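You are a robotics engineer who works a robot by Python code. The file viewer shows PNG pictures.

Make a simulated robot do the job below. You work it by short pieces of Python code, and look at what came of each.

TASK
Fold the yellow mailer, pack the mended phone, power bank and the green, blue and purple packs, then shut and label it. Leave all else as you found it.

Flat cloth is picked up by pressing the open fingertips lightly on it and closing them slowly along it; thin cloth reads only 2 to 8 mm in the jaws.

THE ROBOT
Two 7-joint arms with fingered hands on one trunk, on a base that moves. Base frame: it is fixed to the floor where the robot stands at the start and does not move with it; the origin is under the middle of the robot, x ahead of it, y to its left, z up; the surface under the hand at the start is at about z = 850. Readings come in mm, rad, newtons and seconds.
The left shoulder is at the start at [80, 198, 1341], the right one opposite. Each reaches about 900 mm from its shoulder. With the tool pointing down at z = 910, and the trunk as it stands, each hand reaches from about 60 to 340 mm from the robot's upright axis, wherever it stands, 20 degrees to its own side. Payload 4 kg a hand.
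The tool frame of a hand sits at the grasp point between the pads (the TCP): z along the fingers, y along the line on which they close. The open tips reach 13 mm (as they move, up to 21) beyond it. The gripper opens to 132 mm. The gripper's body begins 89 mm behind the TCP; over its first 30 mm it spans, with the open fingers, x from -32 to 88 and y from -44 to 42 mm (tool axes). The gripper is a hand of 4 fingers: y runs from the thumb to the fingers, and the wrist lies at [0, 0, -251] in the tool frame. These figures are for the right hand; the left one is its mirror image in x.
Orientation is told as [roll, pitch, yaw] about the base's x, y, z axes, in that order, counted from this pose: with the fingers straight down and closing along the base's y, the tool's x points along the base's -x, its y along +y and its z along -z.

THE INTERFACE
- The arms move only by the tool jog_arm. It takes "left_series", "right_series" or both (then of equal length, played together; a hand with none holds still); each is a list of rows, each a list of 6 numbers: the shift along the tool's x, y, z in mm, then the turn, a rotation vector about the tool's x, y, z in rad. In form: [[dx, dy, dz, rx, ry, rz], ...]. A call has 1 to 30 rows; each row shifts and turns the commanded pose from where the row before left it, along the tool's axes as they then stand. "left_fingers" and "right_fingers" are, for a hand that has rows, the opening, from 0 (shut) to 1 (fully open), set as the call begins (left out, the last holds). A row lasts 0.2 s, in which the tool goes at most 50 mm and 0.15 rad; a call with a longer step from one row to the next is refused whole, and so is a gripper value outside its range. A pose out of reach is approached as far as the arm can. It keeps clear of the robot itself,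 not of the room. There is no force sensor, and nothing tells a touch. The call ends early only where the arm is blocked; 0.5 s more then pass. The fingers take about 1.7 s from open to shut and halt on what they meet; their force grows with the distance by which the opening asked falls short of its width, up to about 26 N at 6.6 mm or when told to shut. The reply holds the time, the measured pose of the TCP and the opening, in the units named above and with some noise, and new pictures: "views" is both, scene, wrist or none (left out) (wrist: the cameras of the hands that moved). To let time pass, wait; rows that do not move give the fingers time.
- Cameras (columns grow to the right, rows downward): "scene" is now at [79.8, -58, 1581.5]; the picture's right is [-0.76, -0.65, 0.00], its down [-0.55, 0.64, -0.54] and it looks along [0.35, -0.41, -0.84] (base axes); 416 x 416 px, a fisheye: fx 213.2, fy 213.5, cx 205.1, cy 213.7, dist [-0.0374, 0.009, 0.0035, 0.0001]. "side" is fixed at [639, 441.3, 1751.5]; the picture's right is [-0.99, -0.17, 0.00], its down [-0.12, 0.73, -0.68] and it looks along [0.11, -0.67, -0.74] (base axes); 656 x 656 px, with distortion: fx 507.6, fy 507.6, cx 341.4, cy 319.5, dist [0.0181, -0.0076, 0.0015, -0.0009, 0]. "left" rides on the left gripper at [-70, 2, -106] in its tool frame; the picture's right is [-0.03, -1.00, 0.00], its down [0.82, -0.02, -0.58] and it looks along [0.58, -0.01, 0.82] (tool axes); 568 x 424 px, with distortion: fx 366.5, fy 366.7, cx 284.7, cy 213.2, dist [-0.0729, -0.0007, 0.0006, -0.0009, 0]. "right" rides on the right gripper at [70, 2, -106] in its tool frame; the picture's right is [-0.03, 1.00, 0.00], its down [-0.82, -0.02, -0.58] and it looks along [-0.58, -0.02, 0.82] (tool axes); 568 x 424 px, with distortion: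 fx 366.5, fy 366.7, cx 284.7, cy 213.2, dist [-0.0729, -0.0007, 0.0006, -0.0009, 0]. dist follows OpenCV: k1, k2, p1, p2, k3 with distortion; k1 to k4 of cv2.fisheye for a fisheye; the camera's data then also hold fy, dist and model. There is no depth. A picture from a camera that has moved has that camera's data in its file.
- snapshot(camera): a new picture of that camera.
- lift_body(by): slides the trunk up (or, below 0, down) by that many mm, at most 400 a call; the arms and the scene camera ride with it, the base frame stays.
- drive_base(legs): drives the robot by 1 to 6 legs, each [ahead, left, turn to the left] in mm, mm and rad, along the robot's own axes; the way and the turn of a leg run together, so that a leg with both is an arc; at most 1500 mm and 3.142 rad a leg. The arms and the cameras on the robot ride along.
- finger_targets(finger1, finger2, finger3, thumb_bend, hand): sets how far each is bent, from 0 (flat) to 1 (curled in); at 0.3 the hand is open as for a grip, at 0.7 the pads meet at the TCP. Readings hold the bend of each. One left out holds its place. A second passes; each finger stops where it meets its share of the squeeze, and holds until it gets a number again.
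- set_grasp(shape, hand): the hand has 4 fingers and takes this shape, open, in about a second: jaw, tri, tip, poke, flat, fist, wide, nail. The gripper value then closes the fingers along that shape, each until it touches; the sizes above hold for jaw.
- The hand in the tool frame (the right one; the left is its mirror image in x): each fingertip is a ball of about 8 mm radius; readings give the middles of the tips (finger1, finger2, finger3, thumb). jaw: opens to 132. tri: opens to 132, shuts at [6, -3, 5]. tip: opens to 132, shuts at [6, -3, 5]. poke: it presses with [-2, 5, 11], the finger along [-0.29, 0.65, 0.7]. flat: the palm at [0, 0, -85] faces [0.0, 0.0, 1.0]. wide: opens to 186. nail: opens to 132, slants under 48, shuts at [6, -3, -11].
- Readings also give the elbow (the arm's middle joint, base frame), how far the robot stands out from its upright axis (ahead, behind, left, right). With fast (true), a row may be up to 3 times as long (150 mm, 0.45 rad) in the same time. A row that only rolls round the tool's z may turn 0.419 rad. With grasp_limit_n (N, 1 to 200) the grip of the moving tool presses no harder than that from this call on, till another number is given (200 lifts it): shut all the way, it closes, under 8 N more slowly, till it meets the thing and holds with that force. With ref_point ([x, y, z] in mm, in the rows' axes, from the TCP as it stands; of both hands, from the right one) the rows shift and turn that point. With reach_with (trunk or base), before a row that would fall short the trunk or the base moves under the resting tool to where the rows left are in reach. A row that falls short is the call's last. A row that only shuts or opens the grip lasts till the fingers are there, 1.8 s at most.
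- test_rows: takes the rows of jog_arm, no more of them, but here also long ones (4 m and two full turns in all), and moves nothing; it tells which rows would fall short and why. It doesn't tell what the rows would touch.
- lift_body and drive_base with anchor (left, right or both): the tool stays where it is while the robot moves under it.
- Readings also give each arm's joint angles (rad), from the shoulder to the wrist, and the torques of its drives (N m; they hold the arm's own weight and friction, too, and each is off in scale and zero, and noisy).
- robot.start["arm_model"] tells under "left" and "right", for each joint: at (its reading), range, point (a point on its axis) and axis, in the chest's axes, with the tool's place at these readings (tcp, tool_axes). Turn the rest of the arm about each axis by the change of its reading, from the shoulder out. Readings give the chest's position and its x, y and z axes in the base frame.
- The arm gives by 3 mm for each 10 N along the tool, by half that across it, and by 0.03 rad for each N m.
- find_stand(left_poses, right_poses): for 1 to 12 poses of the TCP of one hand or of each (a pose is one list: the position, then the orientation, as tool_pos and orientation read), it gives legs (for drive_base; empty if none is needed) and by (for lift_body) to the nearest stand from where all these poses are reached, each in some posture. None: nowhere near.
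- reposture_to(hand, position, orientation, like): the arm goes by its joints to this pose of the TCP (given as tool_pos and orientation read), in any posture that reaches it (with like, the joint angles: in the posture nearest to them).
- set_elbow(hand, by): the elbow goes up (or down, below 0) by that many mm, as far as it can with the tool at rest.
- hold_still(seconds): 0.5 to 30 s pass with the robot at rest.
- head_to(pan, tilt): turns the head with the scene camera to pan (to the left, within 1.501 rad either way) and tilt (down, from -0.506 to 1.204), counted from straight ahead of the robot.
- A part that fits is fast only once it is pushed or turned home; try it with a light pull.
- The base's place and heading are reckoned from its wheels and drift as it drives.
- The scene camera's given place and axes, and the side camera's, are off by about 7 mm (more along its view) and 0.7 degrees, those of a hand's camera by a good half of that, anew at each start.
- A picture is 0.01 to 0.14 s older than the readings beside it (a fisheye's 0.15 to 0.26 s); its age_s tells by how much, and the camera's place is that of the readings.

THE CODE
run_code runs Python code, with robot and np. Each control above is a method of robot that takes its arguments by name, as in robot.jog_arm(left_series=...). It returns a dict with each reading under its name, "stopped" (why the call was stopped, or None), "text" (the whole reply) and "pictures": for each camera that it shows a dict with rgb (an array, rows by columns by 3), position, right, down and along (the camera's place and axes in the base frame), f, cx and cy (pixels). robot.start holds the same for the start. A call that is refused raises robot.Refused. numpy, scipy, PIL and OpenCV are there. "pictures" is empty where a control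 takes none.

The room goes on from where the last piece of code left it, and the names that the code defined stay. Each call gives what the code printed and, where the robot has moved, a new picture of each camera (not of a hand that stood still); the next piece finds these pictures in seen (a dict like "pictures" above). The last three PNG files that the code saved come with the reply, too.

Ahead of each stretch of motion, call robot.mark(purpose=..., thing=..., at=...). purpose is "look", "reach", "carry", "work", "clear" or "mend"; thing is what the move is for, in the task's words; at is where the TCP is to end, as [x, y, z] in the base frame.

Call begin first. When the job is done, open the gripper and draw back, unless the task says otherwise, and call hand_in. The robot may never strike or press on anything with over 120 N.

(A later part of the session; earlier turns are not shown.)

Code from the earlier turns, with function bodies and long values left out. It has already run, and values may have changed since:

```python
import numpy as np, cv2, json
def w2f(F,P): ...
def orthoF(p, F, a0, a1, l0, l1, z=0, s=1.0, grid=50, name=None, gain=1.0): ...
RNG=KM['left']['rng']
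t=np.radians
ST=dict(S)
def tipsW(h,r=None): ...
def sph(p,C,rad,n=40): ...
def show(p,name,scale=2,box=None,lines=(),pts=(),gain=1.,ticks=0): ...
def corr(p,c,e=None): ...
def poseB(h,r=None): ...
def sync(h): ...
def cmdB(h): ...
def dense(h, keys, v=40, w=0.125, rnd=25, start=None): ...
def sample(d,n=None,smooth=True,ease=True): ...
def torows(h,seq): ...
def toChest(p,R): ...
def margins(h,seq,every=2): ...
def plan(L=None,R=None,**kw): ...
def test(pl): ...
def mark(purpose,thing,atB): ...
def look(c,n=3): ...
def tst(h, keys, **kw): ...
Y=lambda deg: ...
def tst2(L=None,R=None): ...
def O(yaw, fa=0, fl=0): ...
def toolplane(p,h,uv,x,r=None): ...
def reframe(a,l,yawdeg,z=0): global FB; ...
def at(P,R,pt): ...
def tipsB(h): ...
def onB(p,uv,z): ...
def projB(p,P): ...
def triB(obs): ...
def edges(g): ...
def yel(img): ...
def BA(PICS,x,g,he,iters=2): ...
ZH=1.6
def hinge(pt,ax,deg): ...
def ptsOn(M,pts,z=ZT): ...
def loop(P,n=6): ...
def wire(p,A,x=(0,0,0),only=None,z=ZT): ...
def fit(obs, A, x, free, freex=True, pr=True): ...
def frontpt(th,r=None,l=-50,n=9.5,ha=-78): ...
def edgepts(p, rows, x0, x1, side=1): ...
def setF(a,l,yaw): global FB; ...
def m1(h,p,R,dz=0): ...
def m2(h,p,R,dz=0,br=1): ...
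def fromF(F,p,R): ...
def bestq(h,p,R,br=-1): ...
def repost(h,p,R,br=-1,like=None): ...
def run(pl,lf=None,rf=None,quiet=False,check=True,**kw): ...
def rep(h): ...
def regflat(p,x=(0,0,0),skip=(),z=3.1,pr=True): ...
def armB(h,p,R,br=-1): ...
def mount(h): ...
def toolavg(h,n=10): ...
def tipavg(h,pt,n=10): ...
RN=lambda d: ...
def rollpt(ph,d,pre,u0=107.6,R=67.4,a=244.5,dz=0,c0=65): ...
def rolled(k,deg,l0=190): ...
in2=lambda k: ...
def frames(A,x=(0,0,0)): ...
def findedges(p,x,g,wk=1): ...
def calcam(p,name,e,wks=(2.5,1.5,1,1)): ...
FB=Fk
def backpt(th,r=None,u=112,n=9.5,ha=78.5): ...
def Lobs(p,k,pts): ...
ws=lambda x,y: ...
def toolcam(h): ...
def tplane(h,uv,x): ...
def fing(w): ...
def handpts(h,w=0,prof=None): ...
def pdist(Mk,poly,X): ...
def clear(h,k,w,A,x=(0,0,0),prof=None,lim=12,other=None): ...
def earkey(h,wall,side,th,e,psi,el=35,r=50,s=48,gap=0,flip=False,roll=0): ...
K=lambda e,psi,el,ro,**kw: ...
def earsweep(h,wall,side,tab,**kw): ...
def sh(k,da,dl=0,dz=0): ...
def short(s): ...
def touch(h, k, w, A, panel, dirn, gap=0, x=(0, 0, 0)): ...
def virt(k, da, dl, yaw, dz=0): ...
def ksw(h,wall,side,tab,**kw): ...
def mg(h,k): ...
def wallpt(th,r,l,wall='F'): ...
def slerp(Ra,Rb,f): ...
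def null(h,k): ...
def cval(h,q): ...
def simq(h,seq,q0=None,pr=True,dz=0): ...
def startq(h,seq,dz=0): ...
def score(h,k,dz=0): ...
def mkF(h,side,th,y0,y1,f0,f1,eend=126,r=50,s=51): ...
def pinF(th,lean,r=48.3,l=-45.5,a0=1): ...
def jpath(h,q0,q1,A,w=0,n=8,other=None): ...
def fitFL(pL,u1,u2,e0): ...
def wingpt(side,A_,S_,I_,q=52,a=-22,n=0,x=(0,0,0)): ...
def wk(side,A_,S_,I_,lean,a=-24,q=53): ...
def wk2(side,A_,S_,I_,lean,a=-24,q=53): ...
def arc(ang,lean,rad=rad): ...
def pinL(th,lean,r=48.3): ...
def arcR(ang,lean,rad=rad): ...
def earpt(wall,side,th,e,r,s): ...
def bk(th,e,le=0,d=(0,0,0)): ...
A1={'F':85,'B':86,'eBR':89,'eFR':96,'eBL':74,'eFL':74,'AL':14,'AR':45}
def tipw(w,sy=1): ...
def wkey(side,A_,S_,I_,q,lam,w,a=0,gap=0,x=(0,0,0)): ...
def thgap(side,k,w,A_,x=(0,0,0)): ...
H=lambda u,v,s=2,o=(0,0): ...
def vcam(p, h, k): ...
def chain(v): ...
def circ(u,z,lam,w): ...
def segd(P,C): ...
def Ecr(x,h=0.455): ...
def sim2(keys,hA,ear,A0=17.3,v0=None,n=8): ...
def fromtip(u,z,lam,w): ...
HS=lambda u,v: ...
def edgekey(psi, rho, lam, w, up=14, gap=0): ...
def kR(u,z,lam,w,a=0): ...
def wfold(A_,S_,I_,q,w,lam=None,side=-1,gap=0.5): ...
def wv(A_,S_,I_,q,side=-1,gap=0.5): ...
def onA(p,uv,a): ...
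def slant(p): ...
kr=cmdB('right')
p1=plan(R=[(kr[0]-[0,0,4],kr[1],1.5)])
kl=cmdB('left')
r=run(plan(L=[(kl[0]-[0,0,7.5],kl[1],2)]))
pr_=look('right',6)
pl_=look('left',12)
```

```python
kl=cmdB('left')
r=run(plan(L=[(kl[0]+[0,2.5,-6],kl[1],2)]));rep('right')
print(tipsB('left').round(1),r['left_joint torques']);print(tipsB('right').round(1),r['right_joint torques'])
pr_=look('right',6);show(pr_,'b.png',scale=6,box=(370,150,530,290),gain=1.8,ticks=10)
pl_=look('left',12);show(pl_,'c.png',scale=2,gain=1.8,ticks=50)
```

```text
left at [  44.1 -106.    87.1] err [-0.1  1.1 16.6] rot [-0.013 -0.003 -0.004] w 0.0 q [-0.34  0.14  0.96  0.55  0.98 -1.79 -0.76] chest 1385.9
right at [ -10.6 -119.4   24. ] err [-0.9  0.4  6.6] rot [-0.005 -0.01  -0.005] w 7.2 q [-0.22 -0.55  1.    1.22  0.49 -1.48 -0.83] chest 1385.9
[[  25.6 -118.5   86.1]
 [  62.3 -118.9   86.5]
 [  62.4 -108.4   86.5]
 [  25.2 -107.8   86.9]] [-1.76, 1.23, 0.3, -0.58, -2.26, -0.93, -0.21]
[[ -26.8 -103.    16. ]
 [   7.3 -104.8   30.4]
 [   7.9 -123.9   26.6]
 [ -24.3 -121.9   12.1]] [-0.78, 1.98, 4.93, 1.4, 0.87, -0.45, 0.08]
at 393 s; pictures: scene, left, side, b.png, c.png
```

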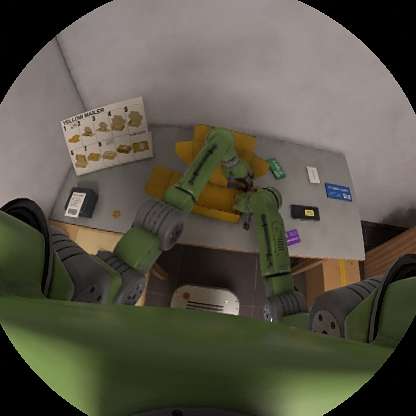

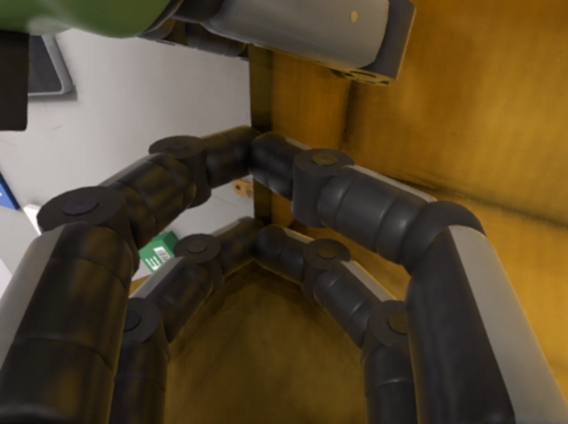

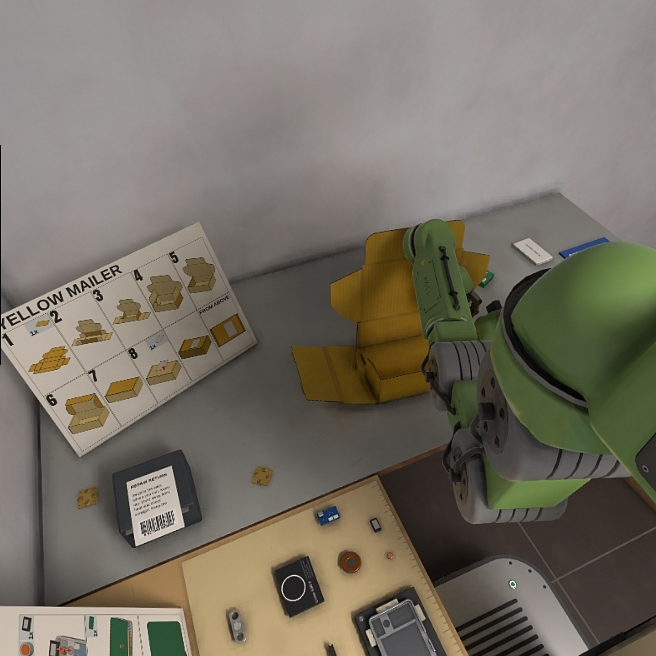

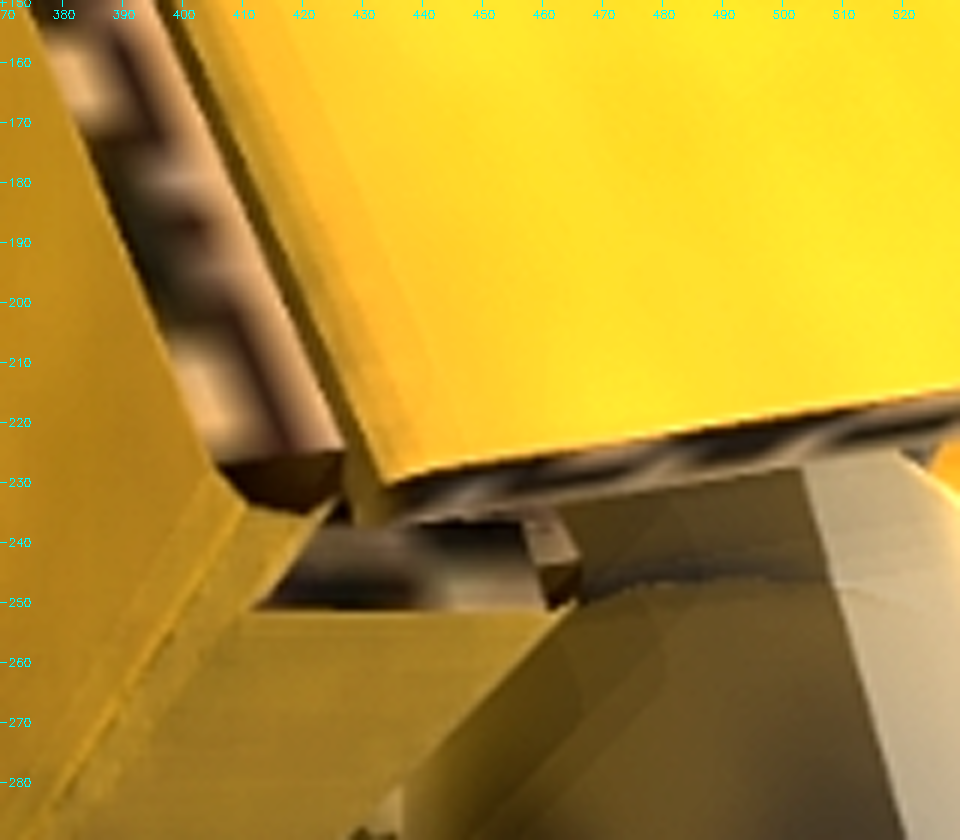

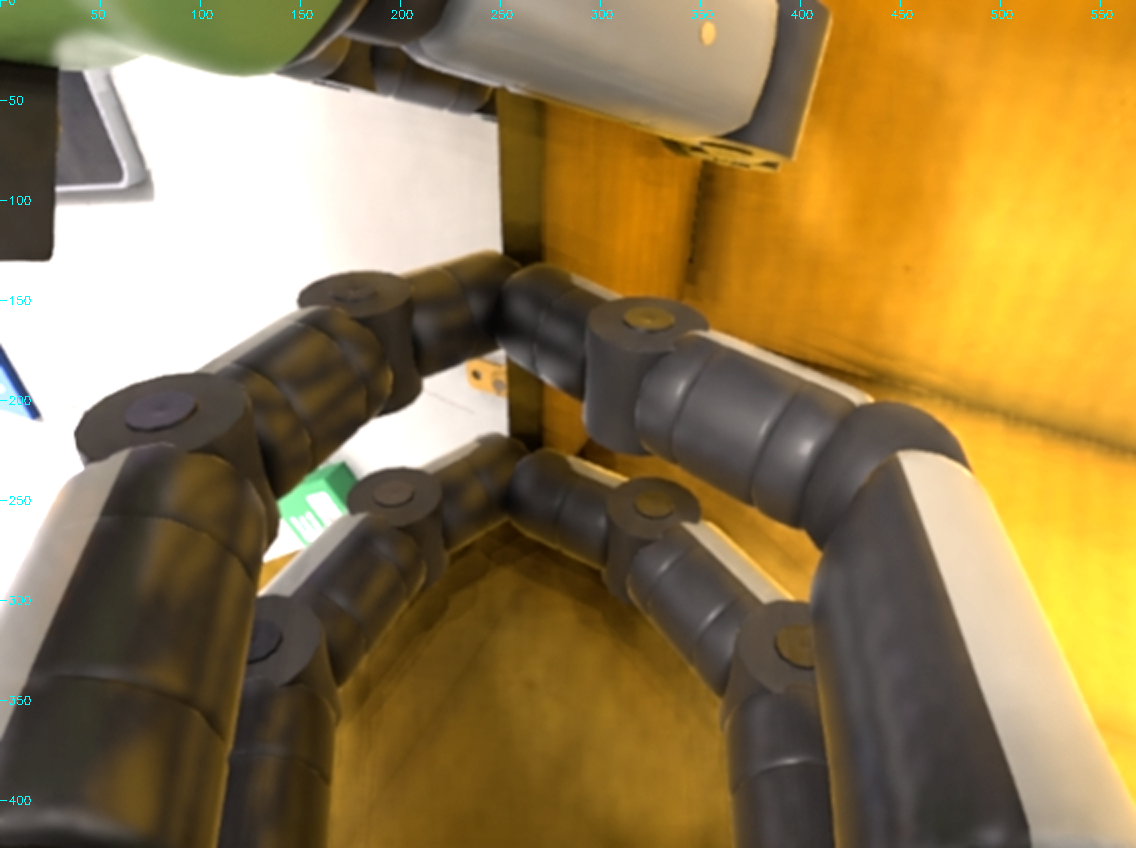

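```python
kr=cmdB('right')
mark('clear','right side wall of the mailer',kr[0]+[0,4,9])
p1={'right':[(kr[0]+[0,0,3],kr[1]),(kr[0]+[0,1,6],kr[1]),(kr[0]+[0,3,8],kr[1]),(kr[0]+[0,4,9],kr[1])]}
r=run(p1,rf=26/132,grasp_limit_n=200);rep('left')
print(tipsB('left').round(1),r['left_joint torques']);print(tipsB('right').round(1),r['right_joint torques'])
pr_=look('right',6);show(pr_,'b.png',scale=6,box=(350,140,510,280),gain=1.8,ticks=10)
pl_=look('left',12);show(pl_,'c.png',scale=2,gain=1.8,ticks=50)
```

```text
right at [ -10.8 -116.9   27.8] err [-1.1 -1.   1.4] rot [-0.007 -0.004 -0.005] w 27.0 q [-0.23 -0.54  1.01  1.22  0.5  -1.5  -0.82] chest 1384.4
left at [  44.3 -106.7   86.9] err [ 0.1  0.4 16.4] rot [-0.012 -0.005 -0.003] w 0.0 q [-0.34  0.14  0.96  0.55  0.98 -1.79 -0.76] chest 1384.4
[[  26.6 -119.7   85.7]
 [  61.5 -121.    85. ]
 [  62.7 -110.1   86.8]
 [  25.8 -109.4   86.9]] [-1.97, 0.93, 1.04, 0.2, -2.26, -0.8, -0.19]
[[ -26.1  -94.    20.9]
 [   6.9  -96.5   32.8]
 [   7.8 -137.3   25.8]
 [ -24.5 -135.2   12.5]] [0.57, 7.05, 10.32, 5.59, 0.28, 0.36, 0.04]
at 395 s; pictures: scene, right, side, b.png, c.png
```

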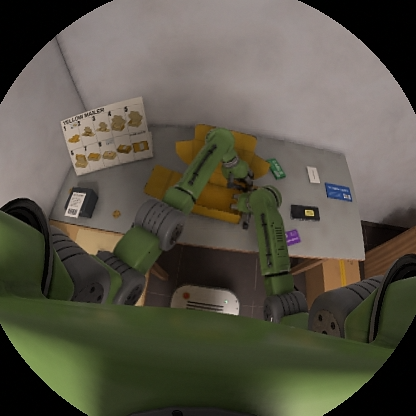

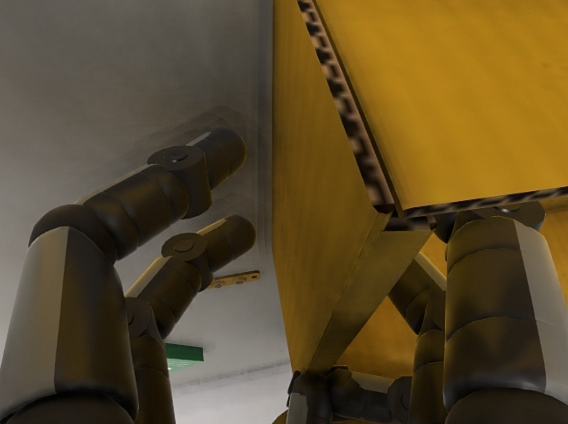

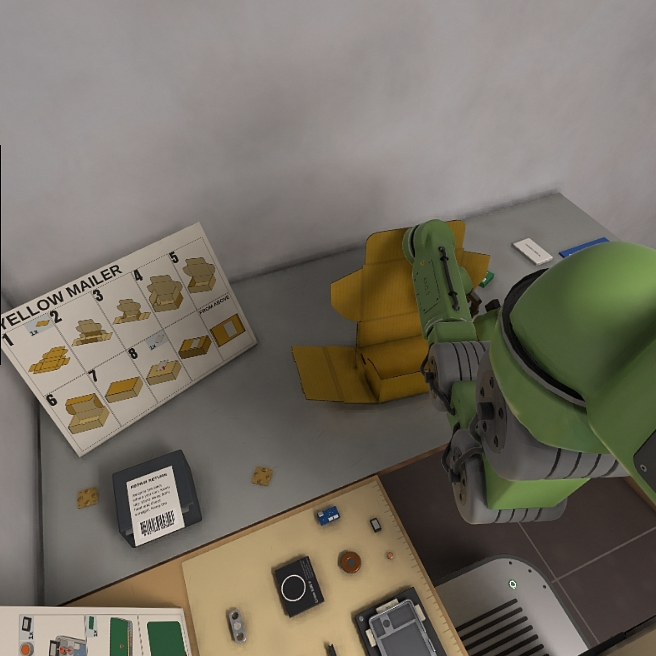

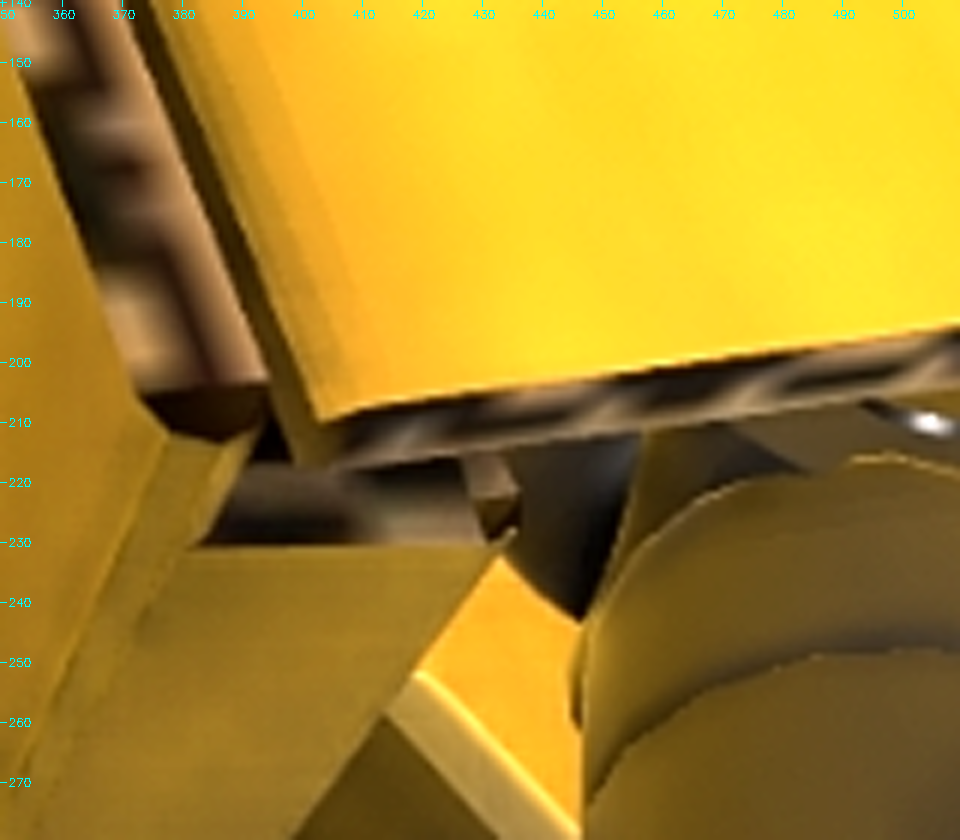

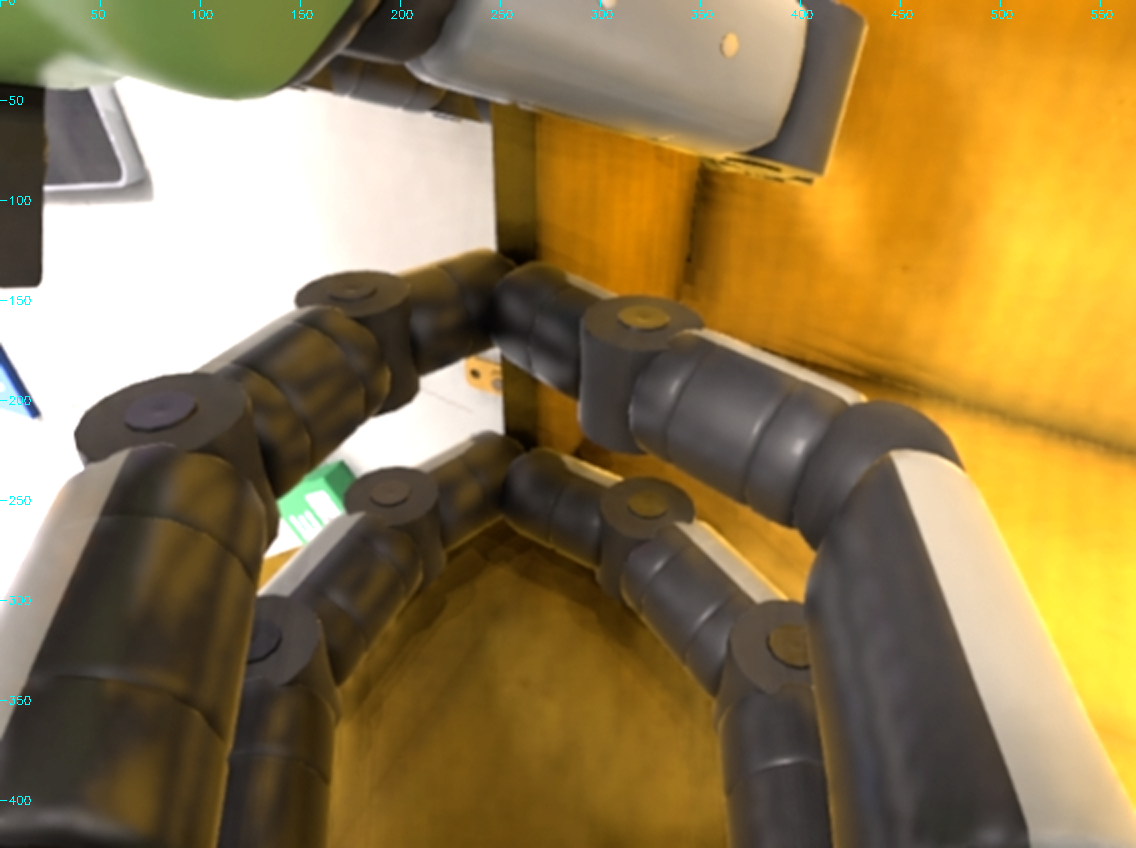

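```python
kl=cmdB('left')
mark('clear','top of the right side wall',kl[0]+[0,12,42])
r=run(plan(L=[(kl[0]+[0,0,18],kl[1],7),(kl[0]+[-2,12,42],kl[1],12)]));rep('right')
pr_=look('right',6);show(pr_,'b.png',scale=6,box=(350,140,510,280),gain=1.8,ticks=10)
pl_=look('left',12);show(pl_,'c.png',scale=2,gain=1.8,ticks=50)
```

```text
left at [ 39.9 -95.5 113.5] err [-2.4 -0.4  1. ] rot [ 0.001  0.001 -0.005] w 0.0 q [-0.32  0.08  1.07  0.57  1.02 -1.9  -0.7 ] chest 1383.5
right at [  -7.7 -119.1   26.3] err [ 2.  -3.3 -0.1] rot [-0.007 -0.    -0.006] w 27.0 q [-0.23 -0.55  1.01  1.22  0.5  -1.5  -0.82] chest 1383.5
at 397 s; pictures: scene, left, side, b.png, c.png
```

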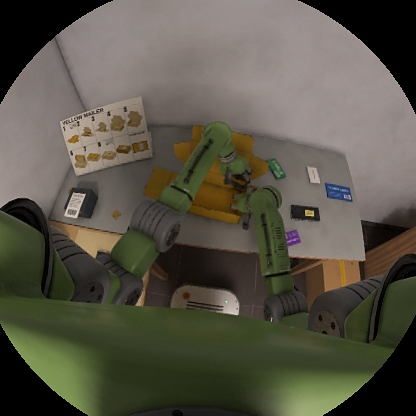

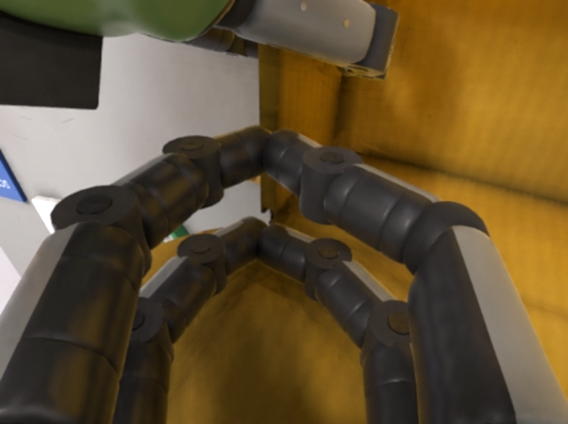

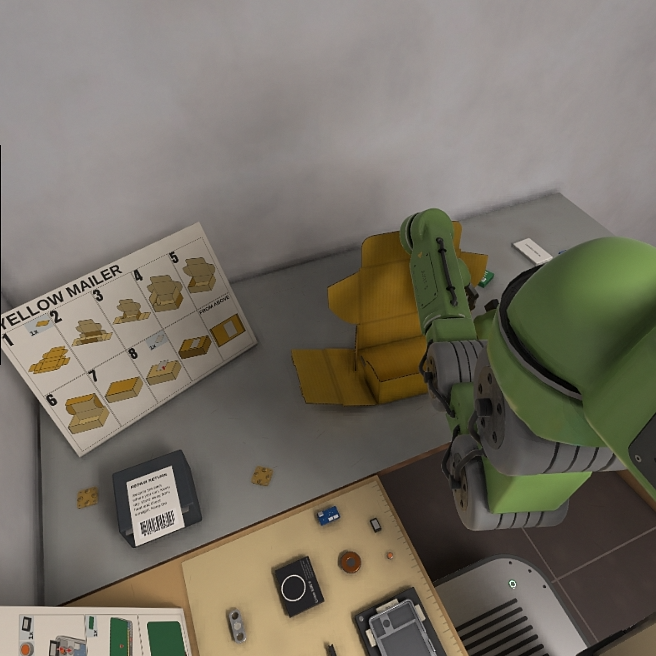

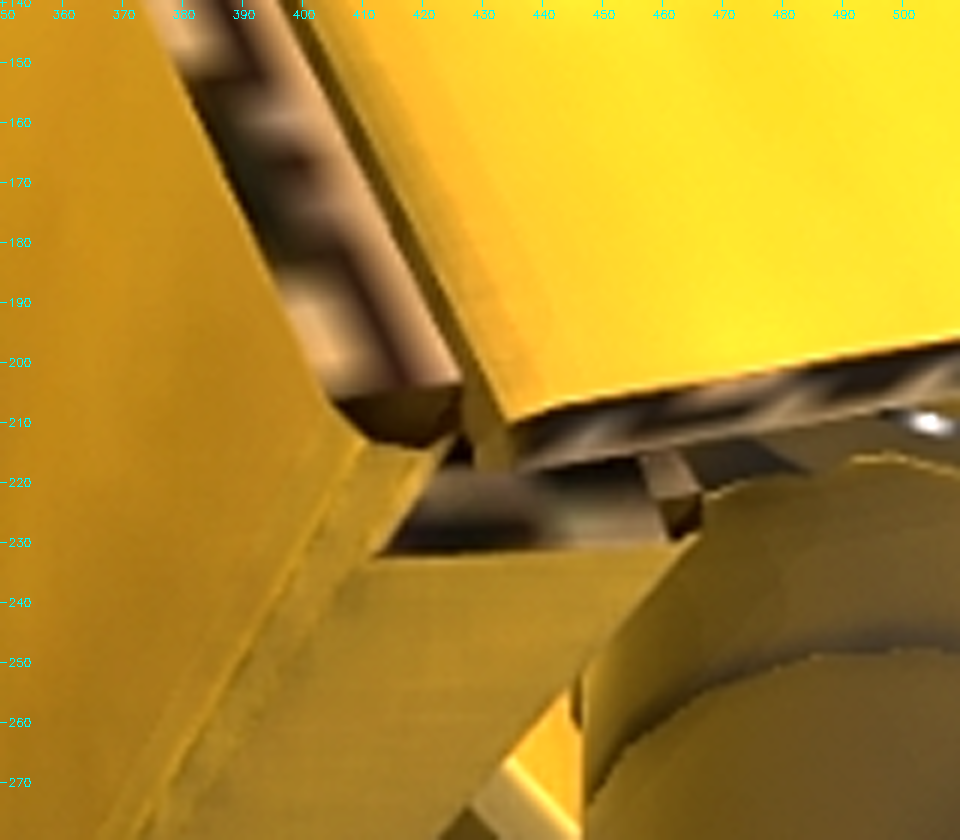

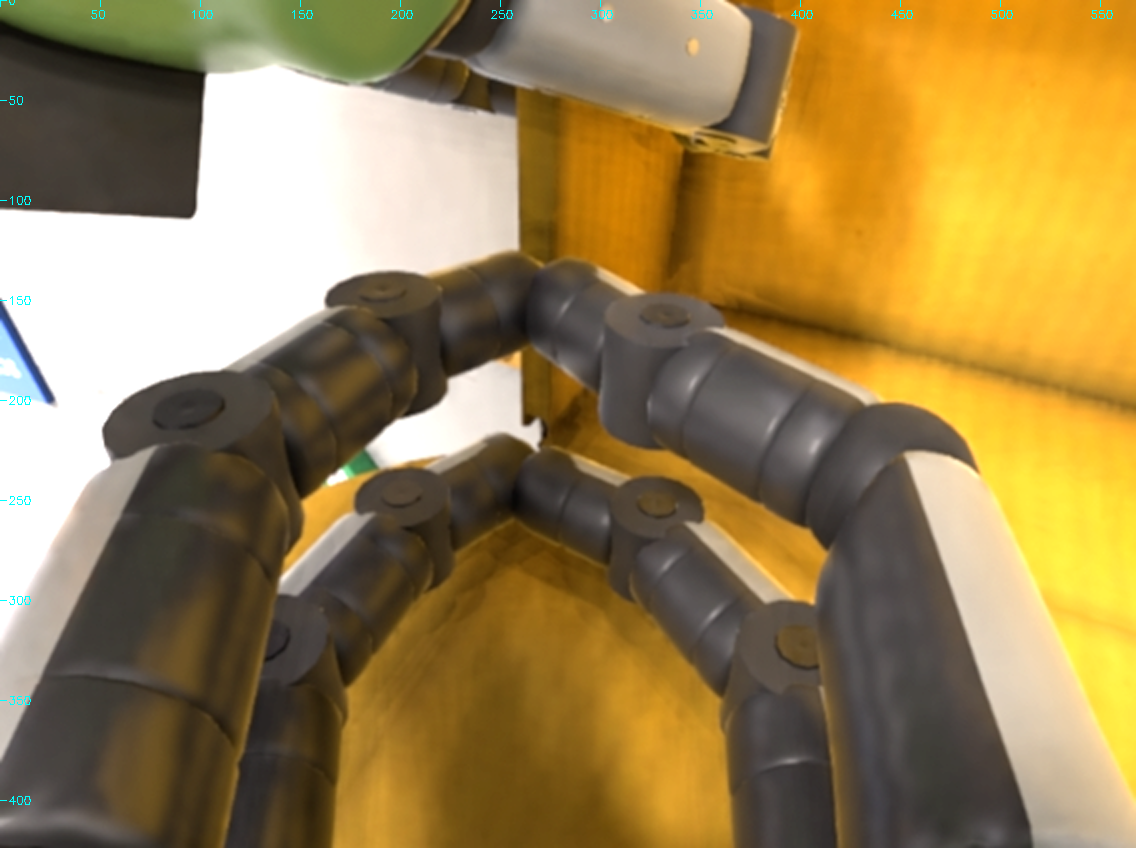

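```python
A1.update(AR=90.5,SR=83,IR=99,eFR=90,eBR=90,F=89,B=88,AL=12,eFL=70,eBL=65)
sd=look('side',8);show(sd,'a.png',scale=6,box=(280,260,440,420),lines=wire(sd,A1,(0,4,-1),z=ZH,only=['IL','SL','AL','eFL','eBL','F','B','dL','base']),gain=1.7,ticks=20)
show(sd,'b.png',scale=6,box=(280,260,440,420),gain=1.7,ticks=20)
```

```text
at 397 s; pictures: a.png, b.png
```

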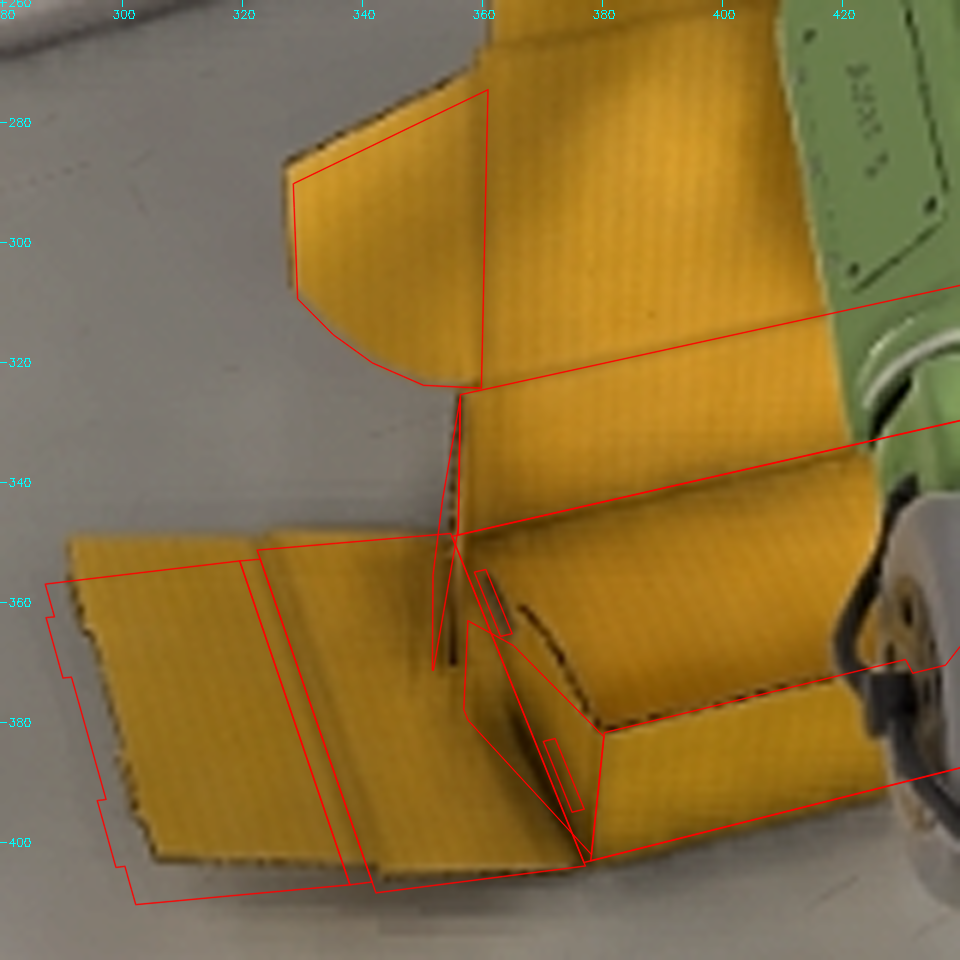

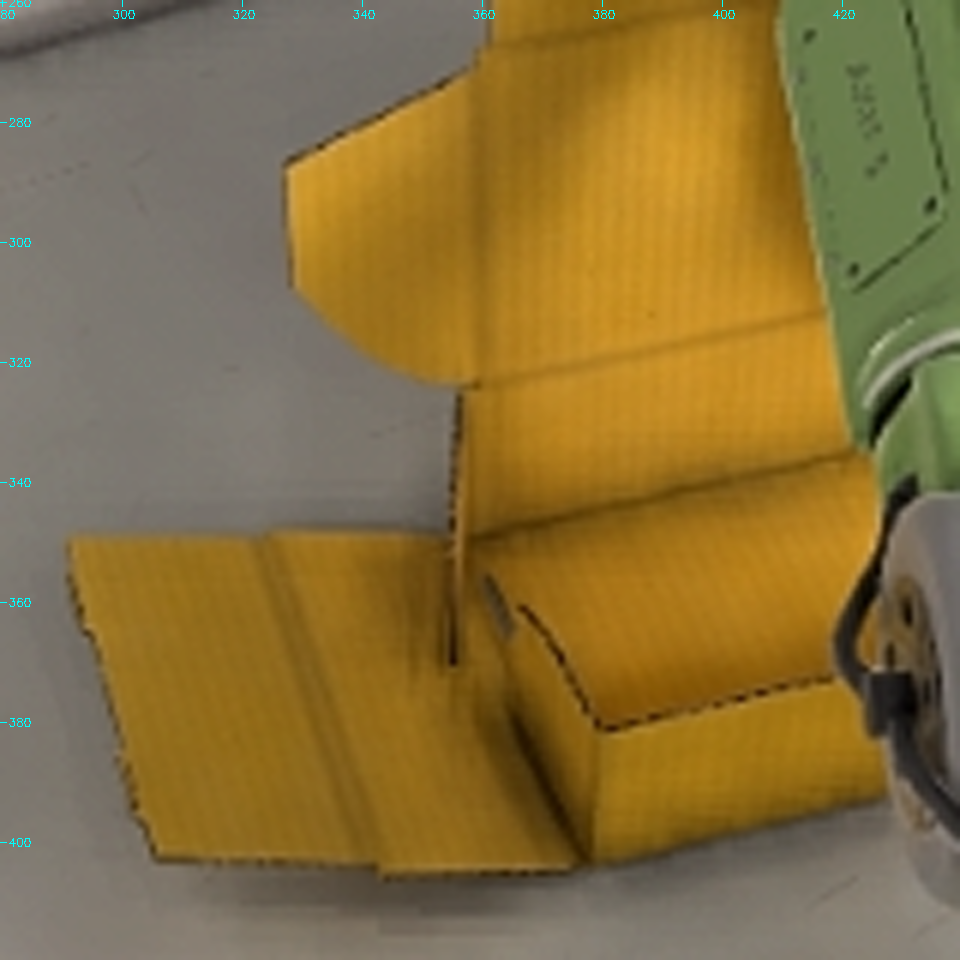

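```python
HS=lambda u,v:H(u,v,6,(280,260))
obs=[(sd,'IL',(70.6,279.4),HS(67,537)),(sd,'IL',(-70.6,279.4),HS(158,857)),(sd,'AL',(-78,197),HS(382,876)),(sd,'AL',(78,197),HS(272,530)),(sd,'dL',(271,176.4),HS(286,167)),(sd,'B',(153,117),HS(460,390)),(sd,'F',(-153.3,117),HS(600,729)),(sd,'F',((-153.3,117),(-153.3,20)),HS(830,679)),
(sd,'base',((76.5,117),(76.5,0)),HS(850,457)),(sd,'B',((153,109),(153,0)),HS(820,313)),(sd,'base',(-76.5,118),HS(593,862)),(sd,'eBL',(84,189.7),HS(454,663)),(sd,'eFL',(-136.5,189.7),HS(518,604)),
(pl_,'SR',((-70,-205),(70,-205)),H(556,130)),(pl_,'base',((76.5,-100),(76.5,100)),H(1100,396)),(pl_,'base',((76.5,-100),(76.5,100)),H(740,316))]
Ar,xr=fit(obs,dict(A1,AL=20),(0,4,0),['AL','eFL','eBL','F','B'])
show(sd,'a.png',scale=6,box=(280,260,440,420),lines=wire(sd,Ar,xr,z=ZH,only=['IL','SL','AL','eFL','eBL','F','B','dL','base']),gain=1.7,ticks=20)
```

```text
x [-2.9  1.3 -1.3] {'AL': 20.2, 'eFL': 82.5, 'eBL': 67.8, 'F': 90.4, 'B': 83.9} res [ 0.2  0.4  0.3  0.8  2.  -0.5  0.4 -0.2  1.3 -0.8  1.1 -0.1  1.6 -0.1
  0.5  1.3 -0.1  0.6  0.1 -0.   0.1 -0.  -0.   1.5 -2.2  1.9]
at 397 s; pictures: a.png
```

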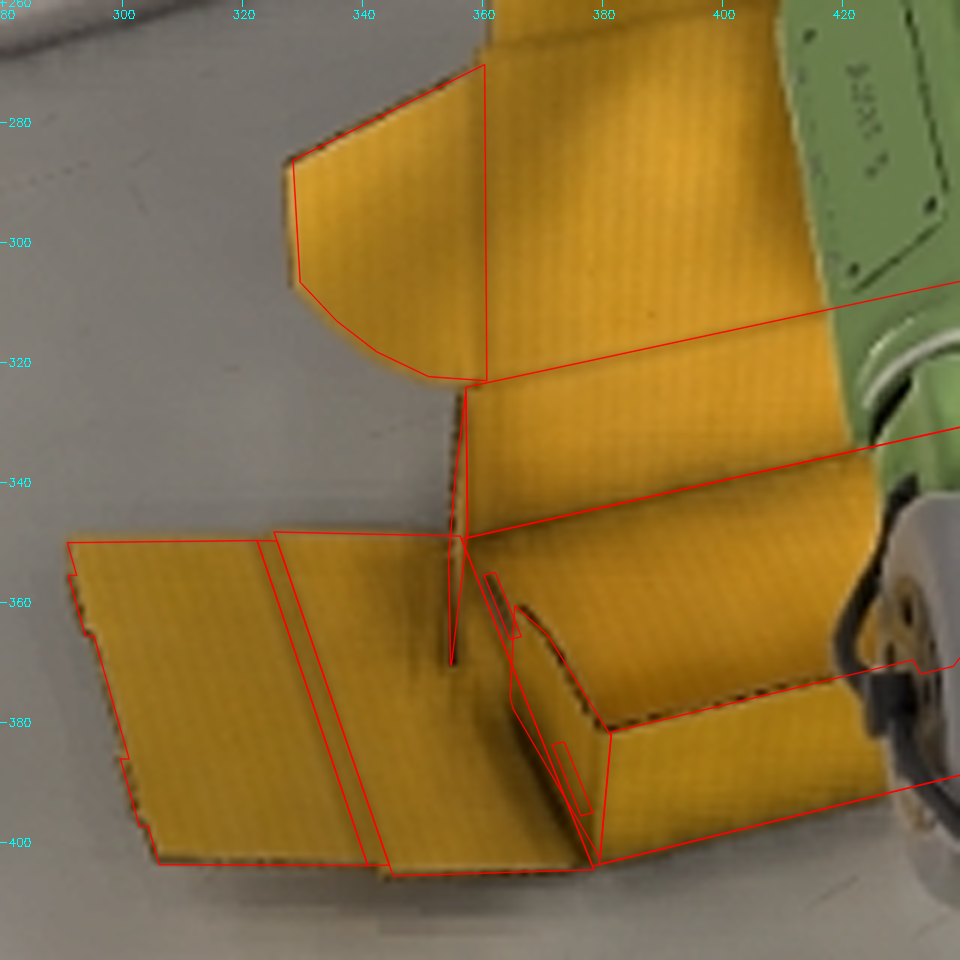

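```python
reframe(-2.5,2.0,-1.2);XB=np.zeros(3)
A1.update(AL=20.2,eFL=82.5,eBL=68,F=90,B=85)
print('scraps',onB(sd,(262,477),3).round(0),onB(sd,(87,497),3).round(0))
def edgeL(psi,rho,lam,w,up=14,gap=0):
    g=fing(w);d=(g[1]-g[0])/np.linalg.norm(g[1]-g[0]);n=np.array([-d[1],d[0]]);c=g[0]+up*d+(9.6+gap)*n
    E=np.array([XB[0]+2,XB[1]+119.5+rho*np.cos(t(psi)),ZH+rho*np.sin(t(psi))-2.2])
    return at(E,O(180,0,-lam),(0,c[0],c[1]))
kL0=edgeL(20.2,160,58,14,up=13,gap=16);kL0=(np.array([kL0[0][0],kL0[0][1],edgeL(20.2,160,58,14,up=13)[0][2]]),kL0[1]);print(kL0[0])
seqL=[((25,0,135),O(180,2,-28)),((5,150,135),O(180,0,-38)),((2,290,105),O(180,0,-52)),(kL0[0]+[0,12,25],kL0[1],20),kL0+(12,)]
Rh=O(0,0,20);w=125
kH=at((1,31,11),Rh,tipw(w,-1));print(kH[0],kH[0]+Rh@tipw(w))
kr=cmdB('right')
seqR=[(kr[0]+[0,0,25],kr[1],14),((-6,-112,112),O(0,10,12),28),((0,-20,135),O(0,2,16)),(kH[0]+[0,0,85],Rh),(kH[0]+[0,0,20],Rh,22),(kH[0]-[0,0,4],Rh,8)]
p1=plan(L=seqL,R=seqR,v=40)
for i,(kl,k) in enumerate(zip(p1['left'],p1['right'])): print(kl[0].round(0),clear('left',kl,14,A1,lim=12),'|',k[0].round(0),clear('right',k,min(125,27+15*max(0,i)),A1,lim=10,other=(kl,14)))
simq('left',p1['left']);simq('right',p1['right']);
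```

```text
scraps [[-169.  379.    3.]] [[-117.  688.    3.]]
[  2.         300.01940806  28.80721984]
[ 1.         95.58094235 39.82642958] [  1.         163.58208613  59.25593295]
[ 44. -84. 116.]  | [  -5. -118.   29.] table:th.0 6.0, IR:f2.0 7.1, SR:f1.2.5 7.8, AR:th.0 8.8, HAND f2.2-th.0 20
[ 35. -51. 127.]  | [  -5. -118.   41.] HAND f2.2.25-f1.0 21
[ 28. -14. 134.]  | [  -5. -118.   61.] HAND f2.2-f1.0 32
[ 21.  24. 135.]  | [  -6. -115.   93.] 
[ 14.  62. 135.]  | [  -6. -110.  115.] 
[  9. 101. 135.]  | [ -3. -76. 128.] 
[  6. 139. 135.]  | [ -0. -29. 135.] 
[  4. 180. 133.]  | [  0.  16. 134.] 
[  3. 226. 126.]  | [  1.  66. 131.] 
[  2. 267. 116.]  | [  1.  95. 126.] 
[  2. 290. 105.]  | [  1.  96. 112.] 
[  2. 302.  88.]  | [ 1. 96. 85.] 
[  2. 310.  68.]  | [ 1. 96. 62.] 
[  2. 312.  52.]  | [ 1. 96. 51.] eBL:f2.0.25 8.9
[  2. 309.  40.]  | [ 1. 96. 41.] base:f3.0 1.7, eBL:f2.0.75 3.7, table:f3.0 4.6
[  2. 303.  31.] table:th.1 5.5 | [ 1. 96. 36.] base:f3.0 -3.3, table:f3.0 -0.4, eBL:f2.0.75 1.0
[  2. 300.  29.] table:th.1 3.0 | [ 1. 96. 36.] base:f3.0 -3.9, table:f3.0 -1.0, eBL:f2.0.75 0.8
left margin 0.54 0.51 0.44 0.43 0.43 0.45 0.42 0.33 0.24 0.19 0.25 -1.00 -1.00 -1.00 -1.00 -1.00 -1.00 
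   body 202 197 192 189 189 194 204 223 254 291 335 0 0 0 0 0 0 
   end [ 0.59  1.   -0.01  0.29  1.61 -2.4  -1.34]
right margin 0.60 0.58 0.53 0.42 0.32 0.30 0.33 0.41 0.52 0.55 0.55 0.54 0.54 0.52 0.52 0.53 0.53 
   body 154 153 152 154 158 168 182 192 199 202 203 203 204 204 204 205 205 
   end [-0.51  0.19  0.82  0.57  0.78 -1.64 -0.49]
at 397 s; pictures: none, as the robot has not moved
```

```python
def kLw(u,z,lam,w,a=0):
    U,Z,_,_=fromtip(u,z,lam,w);return (np.array([a+XB[0]+2,U+XB[1],Z-1.2]),O(180,0,-lam))
Lseq=[(kL0[0]+[0,12,25],kL0[1]),kL0,kLw(240,90,58,20),kLw(183,129,58,62),kLw(136,140,57,62),kLw(87,128,53,62),kLw(66,94,35,62),((2,100,70),O(180,0,-10)),((0,110,40),O(180,12,-10)),((-8,117,28),O(180,22,-12)),((-8,117,110),O(180,10,-10))]
Rseq=[(kH[0]+[0,0,85],Rh),kH,((0,-25,90),O(0,0,15)),((0,-25,15),O(0,0,15)),((44,112,110),O(0,3,25)),((44,112,80),O(0,3,25))]
for dz in (-30,-45,-60):
    print(dz);simq('left',Lseq,dz=dz);simq('right',Rseq,dz=dz)
```

```text
-30
left margin -1.00 -1.00 0.20 0.15 0.23 0.36 0.57 0.55 0.64 0.71 0.39 
   body 0 0 323 275 242 216 195 187 166 148 160 
   end [ 0.   -0.33  1.27  1.01  1.   -2.24 -0.82]
right margin 0.57 0.58 0.44 0.64 0.54 0.56 
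   body 203 204 188 191 210 210 
   end [-0.47  0.28  0.83  0.59  0.86 -1.71 -0.47]
-45
left margin -1.00 -1.00 0.13 0.06 0.11 0.24 0.46 0.41 0.50 0.56 0.25 
   body 0 0 314 273 241 213 191 183 161 141 155 
   end [ 0.   -0.38  1.41  0.9   0.99 -2.23 -0.83]
right margin 0.52 0.57 0.38 0.59 0.54 0.55 
   body 203 203 187 190 210 210 
   end [-0.47  0.28  0.88  0.58  0.88 -1.75 -0.45]
-60
left margin -1.00 -1.00 0.06 0.02 0.05 0.18 0.37 0.33 0.40 0.48 0.16 
   body 0 0 309 271 240 212 190 182 157 138 153 
   end [ 0.   -0.39  1.49  0.85  1.   -2.24 -0.82]
right margin 0.49 0.56 0.32 0.51 0.51 0.52 
   body 203 203 187 188 210 210 
   end [-0.47  0.27  0.94  0.55  0.89 -1.78 -0.43]
at 397 s; pictures: none, as the robot has not moved
```

```python
print('robot in FB',w2f(FB,[*ST['robot x, y, heading'][:2],850]).round(0),np.degrees(ST['robot x, y, heading'][2]-FB[1]))
Ls=[(kL0[0]+[0,12,25],kL0[1]),kL0,kLw(240,90,58,20),kLw(183,129,58,62),kLw(136,140,57,62),kLw(66,94,35,62),((-8,117,28),O(180,22,-12))]
for da,dl,yw in ((0,0,0),(0,30,0),(0,60,0),(30,0,0),(-30,0,0),(0,0,-6),(0,0,6),(0,40,-6),(20,40,-6)):
    o=simq('left',[virt(k,da,dl,yw) for k in Ls],pr=False);print((da,dl,yw),' '.join('%.2f'%x[0] for x in o),int(o[-1][1]))
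for lam,fa in ((52,0),(48,0),(58,6),(58,12),(54,8)):
    o=simq('left',[(k[0],O(180,fa,-lam)) for k in Ls[:2]],pr=False);print(lam,fa,' '.join('%.2f'%x[0] for x in o),o[-1][2].round(2))
print(RNG)
```

```text
robot in FB [-506.  -90.    0.] 6.071052764627359
(0, 0, 0) -1.00 -1.00 -1.00 0.14 0.17 0.55 0.70 147
(0, 30, 0) -1.00 -1.00 0.21 0.25 0.34 0.67 0.75 155
(0, 60, 0) -1.00 -1.00 0.18 0.21 0.29 0.61 0.70 155
(30, 0, 0) -1.00 -1.00 0.16 0.12 0.18 0.51 0.56 131
(-30, 0, 0) -1.00 -1.00 -1.00 0.23 0.34 0.61 0.99 179
(0, 0, -6) -1.00 -1.00 0.23 0.23 0.31 0.61 0.69 140
(0, 0, 6) -1.00 -1.00 -1.00 0.19 0.25 0.64 0.85 166
(0, 40, -6) -1.00 -1.00 0.16 0.19 0.29 0.55 0.62 138
(20, 40, -6) -1.00 -1.00 0.15 0.17 0.25 0.44 0.49 126
52 0 -1.00 -1.00 [-0.32  0.08  1.07  0.57  1.02 -1.9  -0.7 ]
48 0 -1.00 -1.00 [-0.32  0.08  1.07  0.57  1.02 -1.9  -0.7 ]
58 6 -1.00 -1.00 [-0.32  0.08  1.07  0.57  1.02 -1.9  -0.7 ]
58 12 -1.00 -1.00 [-0.32  0.08  1.07  0.57  1.02 -1.9  -0.7 ]
54 8 -1.00 -1.00 [-0.32  0.08  1.07  0.57  1.02 -1.9  -0.7 ]
[[-1.8675   1.8675 ]
 [-1.15192  2.16421]
 [-0.45379  1.65806]
 [ 0.03491  2.56563]
 [-2.86234  2.86234]
 [-2.86234  2.86234]
 [-3.00197  3.00197]]
at 397 s; pictures: none, as the robot has not moved
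```

```python
cB=w2f(FB,[*ST['robot x, y, heading'][:2],850])
for da,dl,yw,dz in ((0,90,0,0),(0,120,0,0),(0,60,0,-40),(0,90,0,-30),(40,60,0,0),(0,0,0,-100),(0,0,0,-150),(40,0,0,-60),(0,0,-15,0),(0,0,-15,-50),(0,30,0,-70)):
    o=simq('left',[virt(k,da,dl,yw,dz) for k in Ls],pr=False);print((da,dl,yw,dz),' '.join('%.2f'%x[0] for x in o),int(o[-1][1]),o[1][2].round(2))
print(tst2(L=[Ls[1]])[:900])
```

```text
(0, 90, 0, 0) -1.00 -1.00 0.21 0.26 0.34 0.60 0.67 160 [-0.32  0.08  1.07  0.57  1.02 -1.9  -0.7 ]
(0, 120, 0, 0) 0.22 0.25 0.42 0.50 0.60 0.78 0.79 172 [ 0.45  0.85 -0.04  0.29  1.56 -2.14 -1.53]
(0, 60, 0, -40) 0.27 -1.00 0.31 0.31 0.37 0.55 0.78 162 [ 0.55  1.01 -0.1   0.3   1.68 -2.39 -1.35]
(0, 90, 0, -30) 0.20 0.25 0.27 0.35 0.44 0.60 0.71 162 [ 0.49  0.82  0.08  0.28  1.64 -2.28 -1.41]
(40, 60, 0, 0) 0.21 -1.00 0.24 0.29 0.39 0.51 0.53 141 [ 0.6   0.76  0.17  0.24  1.65 -2.39 -1.41]
(0, 0, 0, -100) -1.00 -1.00 0.03 0.01 0.08 0.34 0.49 141 [-0.32  0.08  1.07  0.57  1.02 -1.9  -0.7 ]
(0, 0, 0, -150) 0.01 0.08 -1.00 -1.00 0.01 0.22 0.49 148 [ 0.62  1.01  0.21  0.11  1.9  -2.67 -1.09]
(40, 0, 0, -60) 0.22 -1.00 0.03 0.02 0.09 0.27 0.44 120 [ 0.68  1.03 -0.05  0.25  1.76 -2.59 -1.28]
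(0, 0, -15, 0) -1.00 -1.00 0.15 0.09 0.13 0.43 0.49 103 [-0.32  0.08  1.07  0.57  1.02 -1.9  -0.7 ]
(0, 0, -15, -50) -1.00 -1.00 0.02 0.01 0.07 0.28 0.44 98 [-0.32  0.08  1.07  0.57  1.02 -1.9  -0.7 ]
(0, 30, 0, -70) -1.00 -1.00 0.02 0.02 0.08 0.31 0.39 138 [-0.32  0.08  1.07  0.57  1.02 -1.9  -0.7 ]
left hand would fall short: row 1 (row 1: the arm is stretched; short by 73.0 mm and 0.105 rad; the last pose is in reach with the trunk moved by -150.0 mm; with reach_with the robot looks for a place from which the rows are in reach)
at 397 s; pictures: scene, side
```

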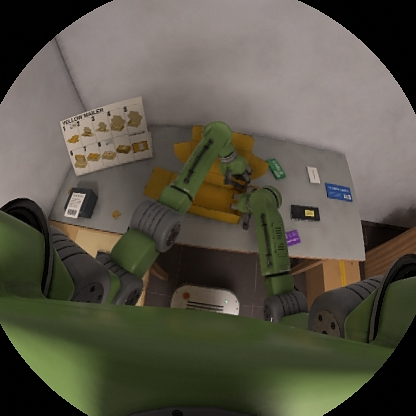

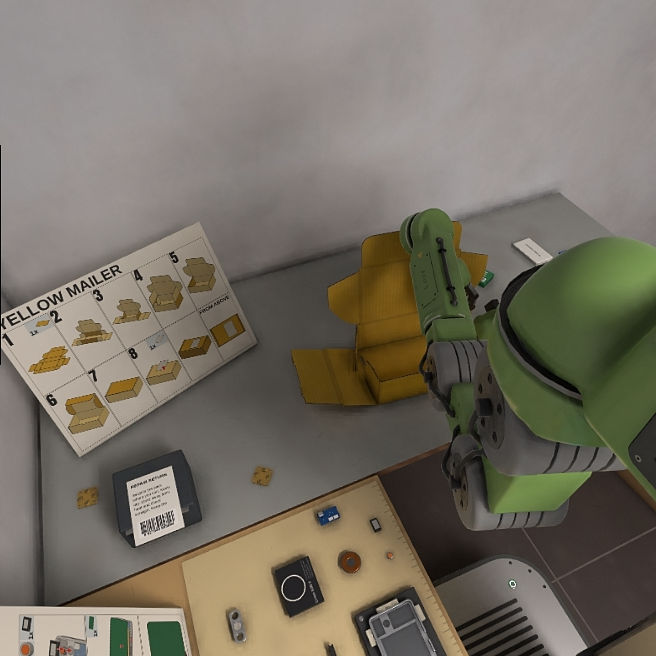

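```python
pr_=look('right',4);show(pr_,'b.png',scale=2,gain=1.5,ticks=50)
sc_=look('scene',6)
orthoF(sc_,FB,-260,330,-720,420,z=5,s=1.0,grid=100,name='a.png',gain=1.3)
for da,dl,yw in ((0,115,-6),(10,110,-6),(10,110,-11),(15,100,-9),(15,125,-6)):
    o=simq('left',[virt(k,da,dl,yw) for k in Ls],pr=False);o2=simq('right',[virt((np.array(k[0],float),k[1]),da,dl,yw) for k in Rseq],pr=False)
    print((da,dl,yw),' '.join('%.2f'%x[0] for x in o),int(o[-1][1]),'| R',' '.join('%.2f/%d'%x[:2] for x in o2))
```

```text
(0, 115, -6) 0.20 0.24 0.28 0.35 0.45 0.54 0.62 151 | R 0.49/194 0.63/197 0.43/179 0.65/185 0.58/204 0.56/204
(10, 110, -6) 0.20 0.25 0.30 0.37 0.48 0.55 0.59 148 | R 0.45/192 0.63/195 0.40/175 0.61/181 0.60/201 0.59/202
(10, 110, -11) 0.16 0.20 0.20 0.26 0.35 0.37 0.43 128 | R 0.54/198 0.61/200 0.48/186 0.67/190 0.56/205 0.54/206
(15, 100, -9) 0.16 0.20 0.21 0.26 0.35 0.38 0.44 129 | R 0.49/196 0.60/198 0.43/181 0.65/186 0.58/203 0.56/204
(15, 125, -6) 0.20 0.24 0.28 0.37 0.46 0.48 0.54 148 | R 0.43/189 0.66/192 0.41/171 0.64/178 0.60/198 0.64/199
at 397 s; pictures: b.png, a.png
```

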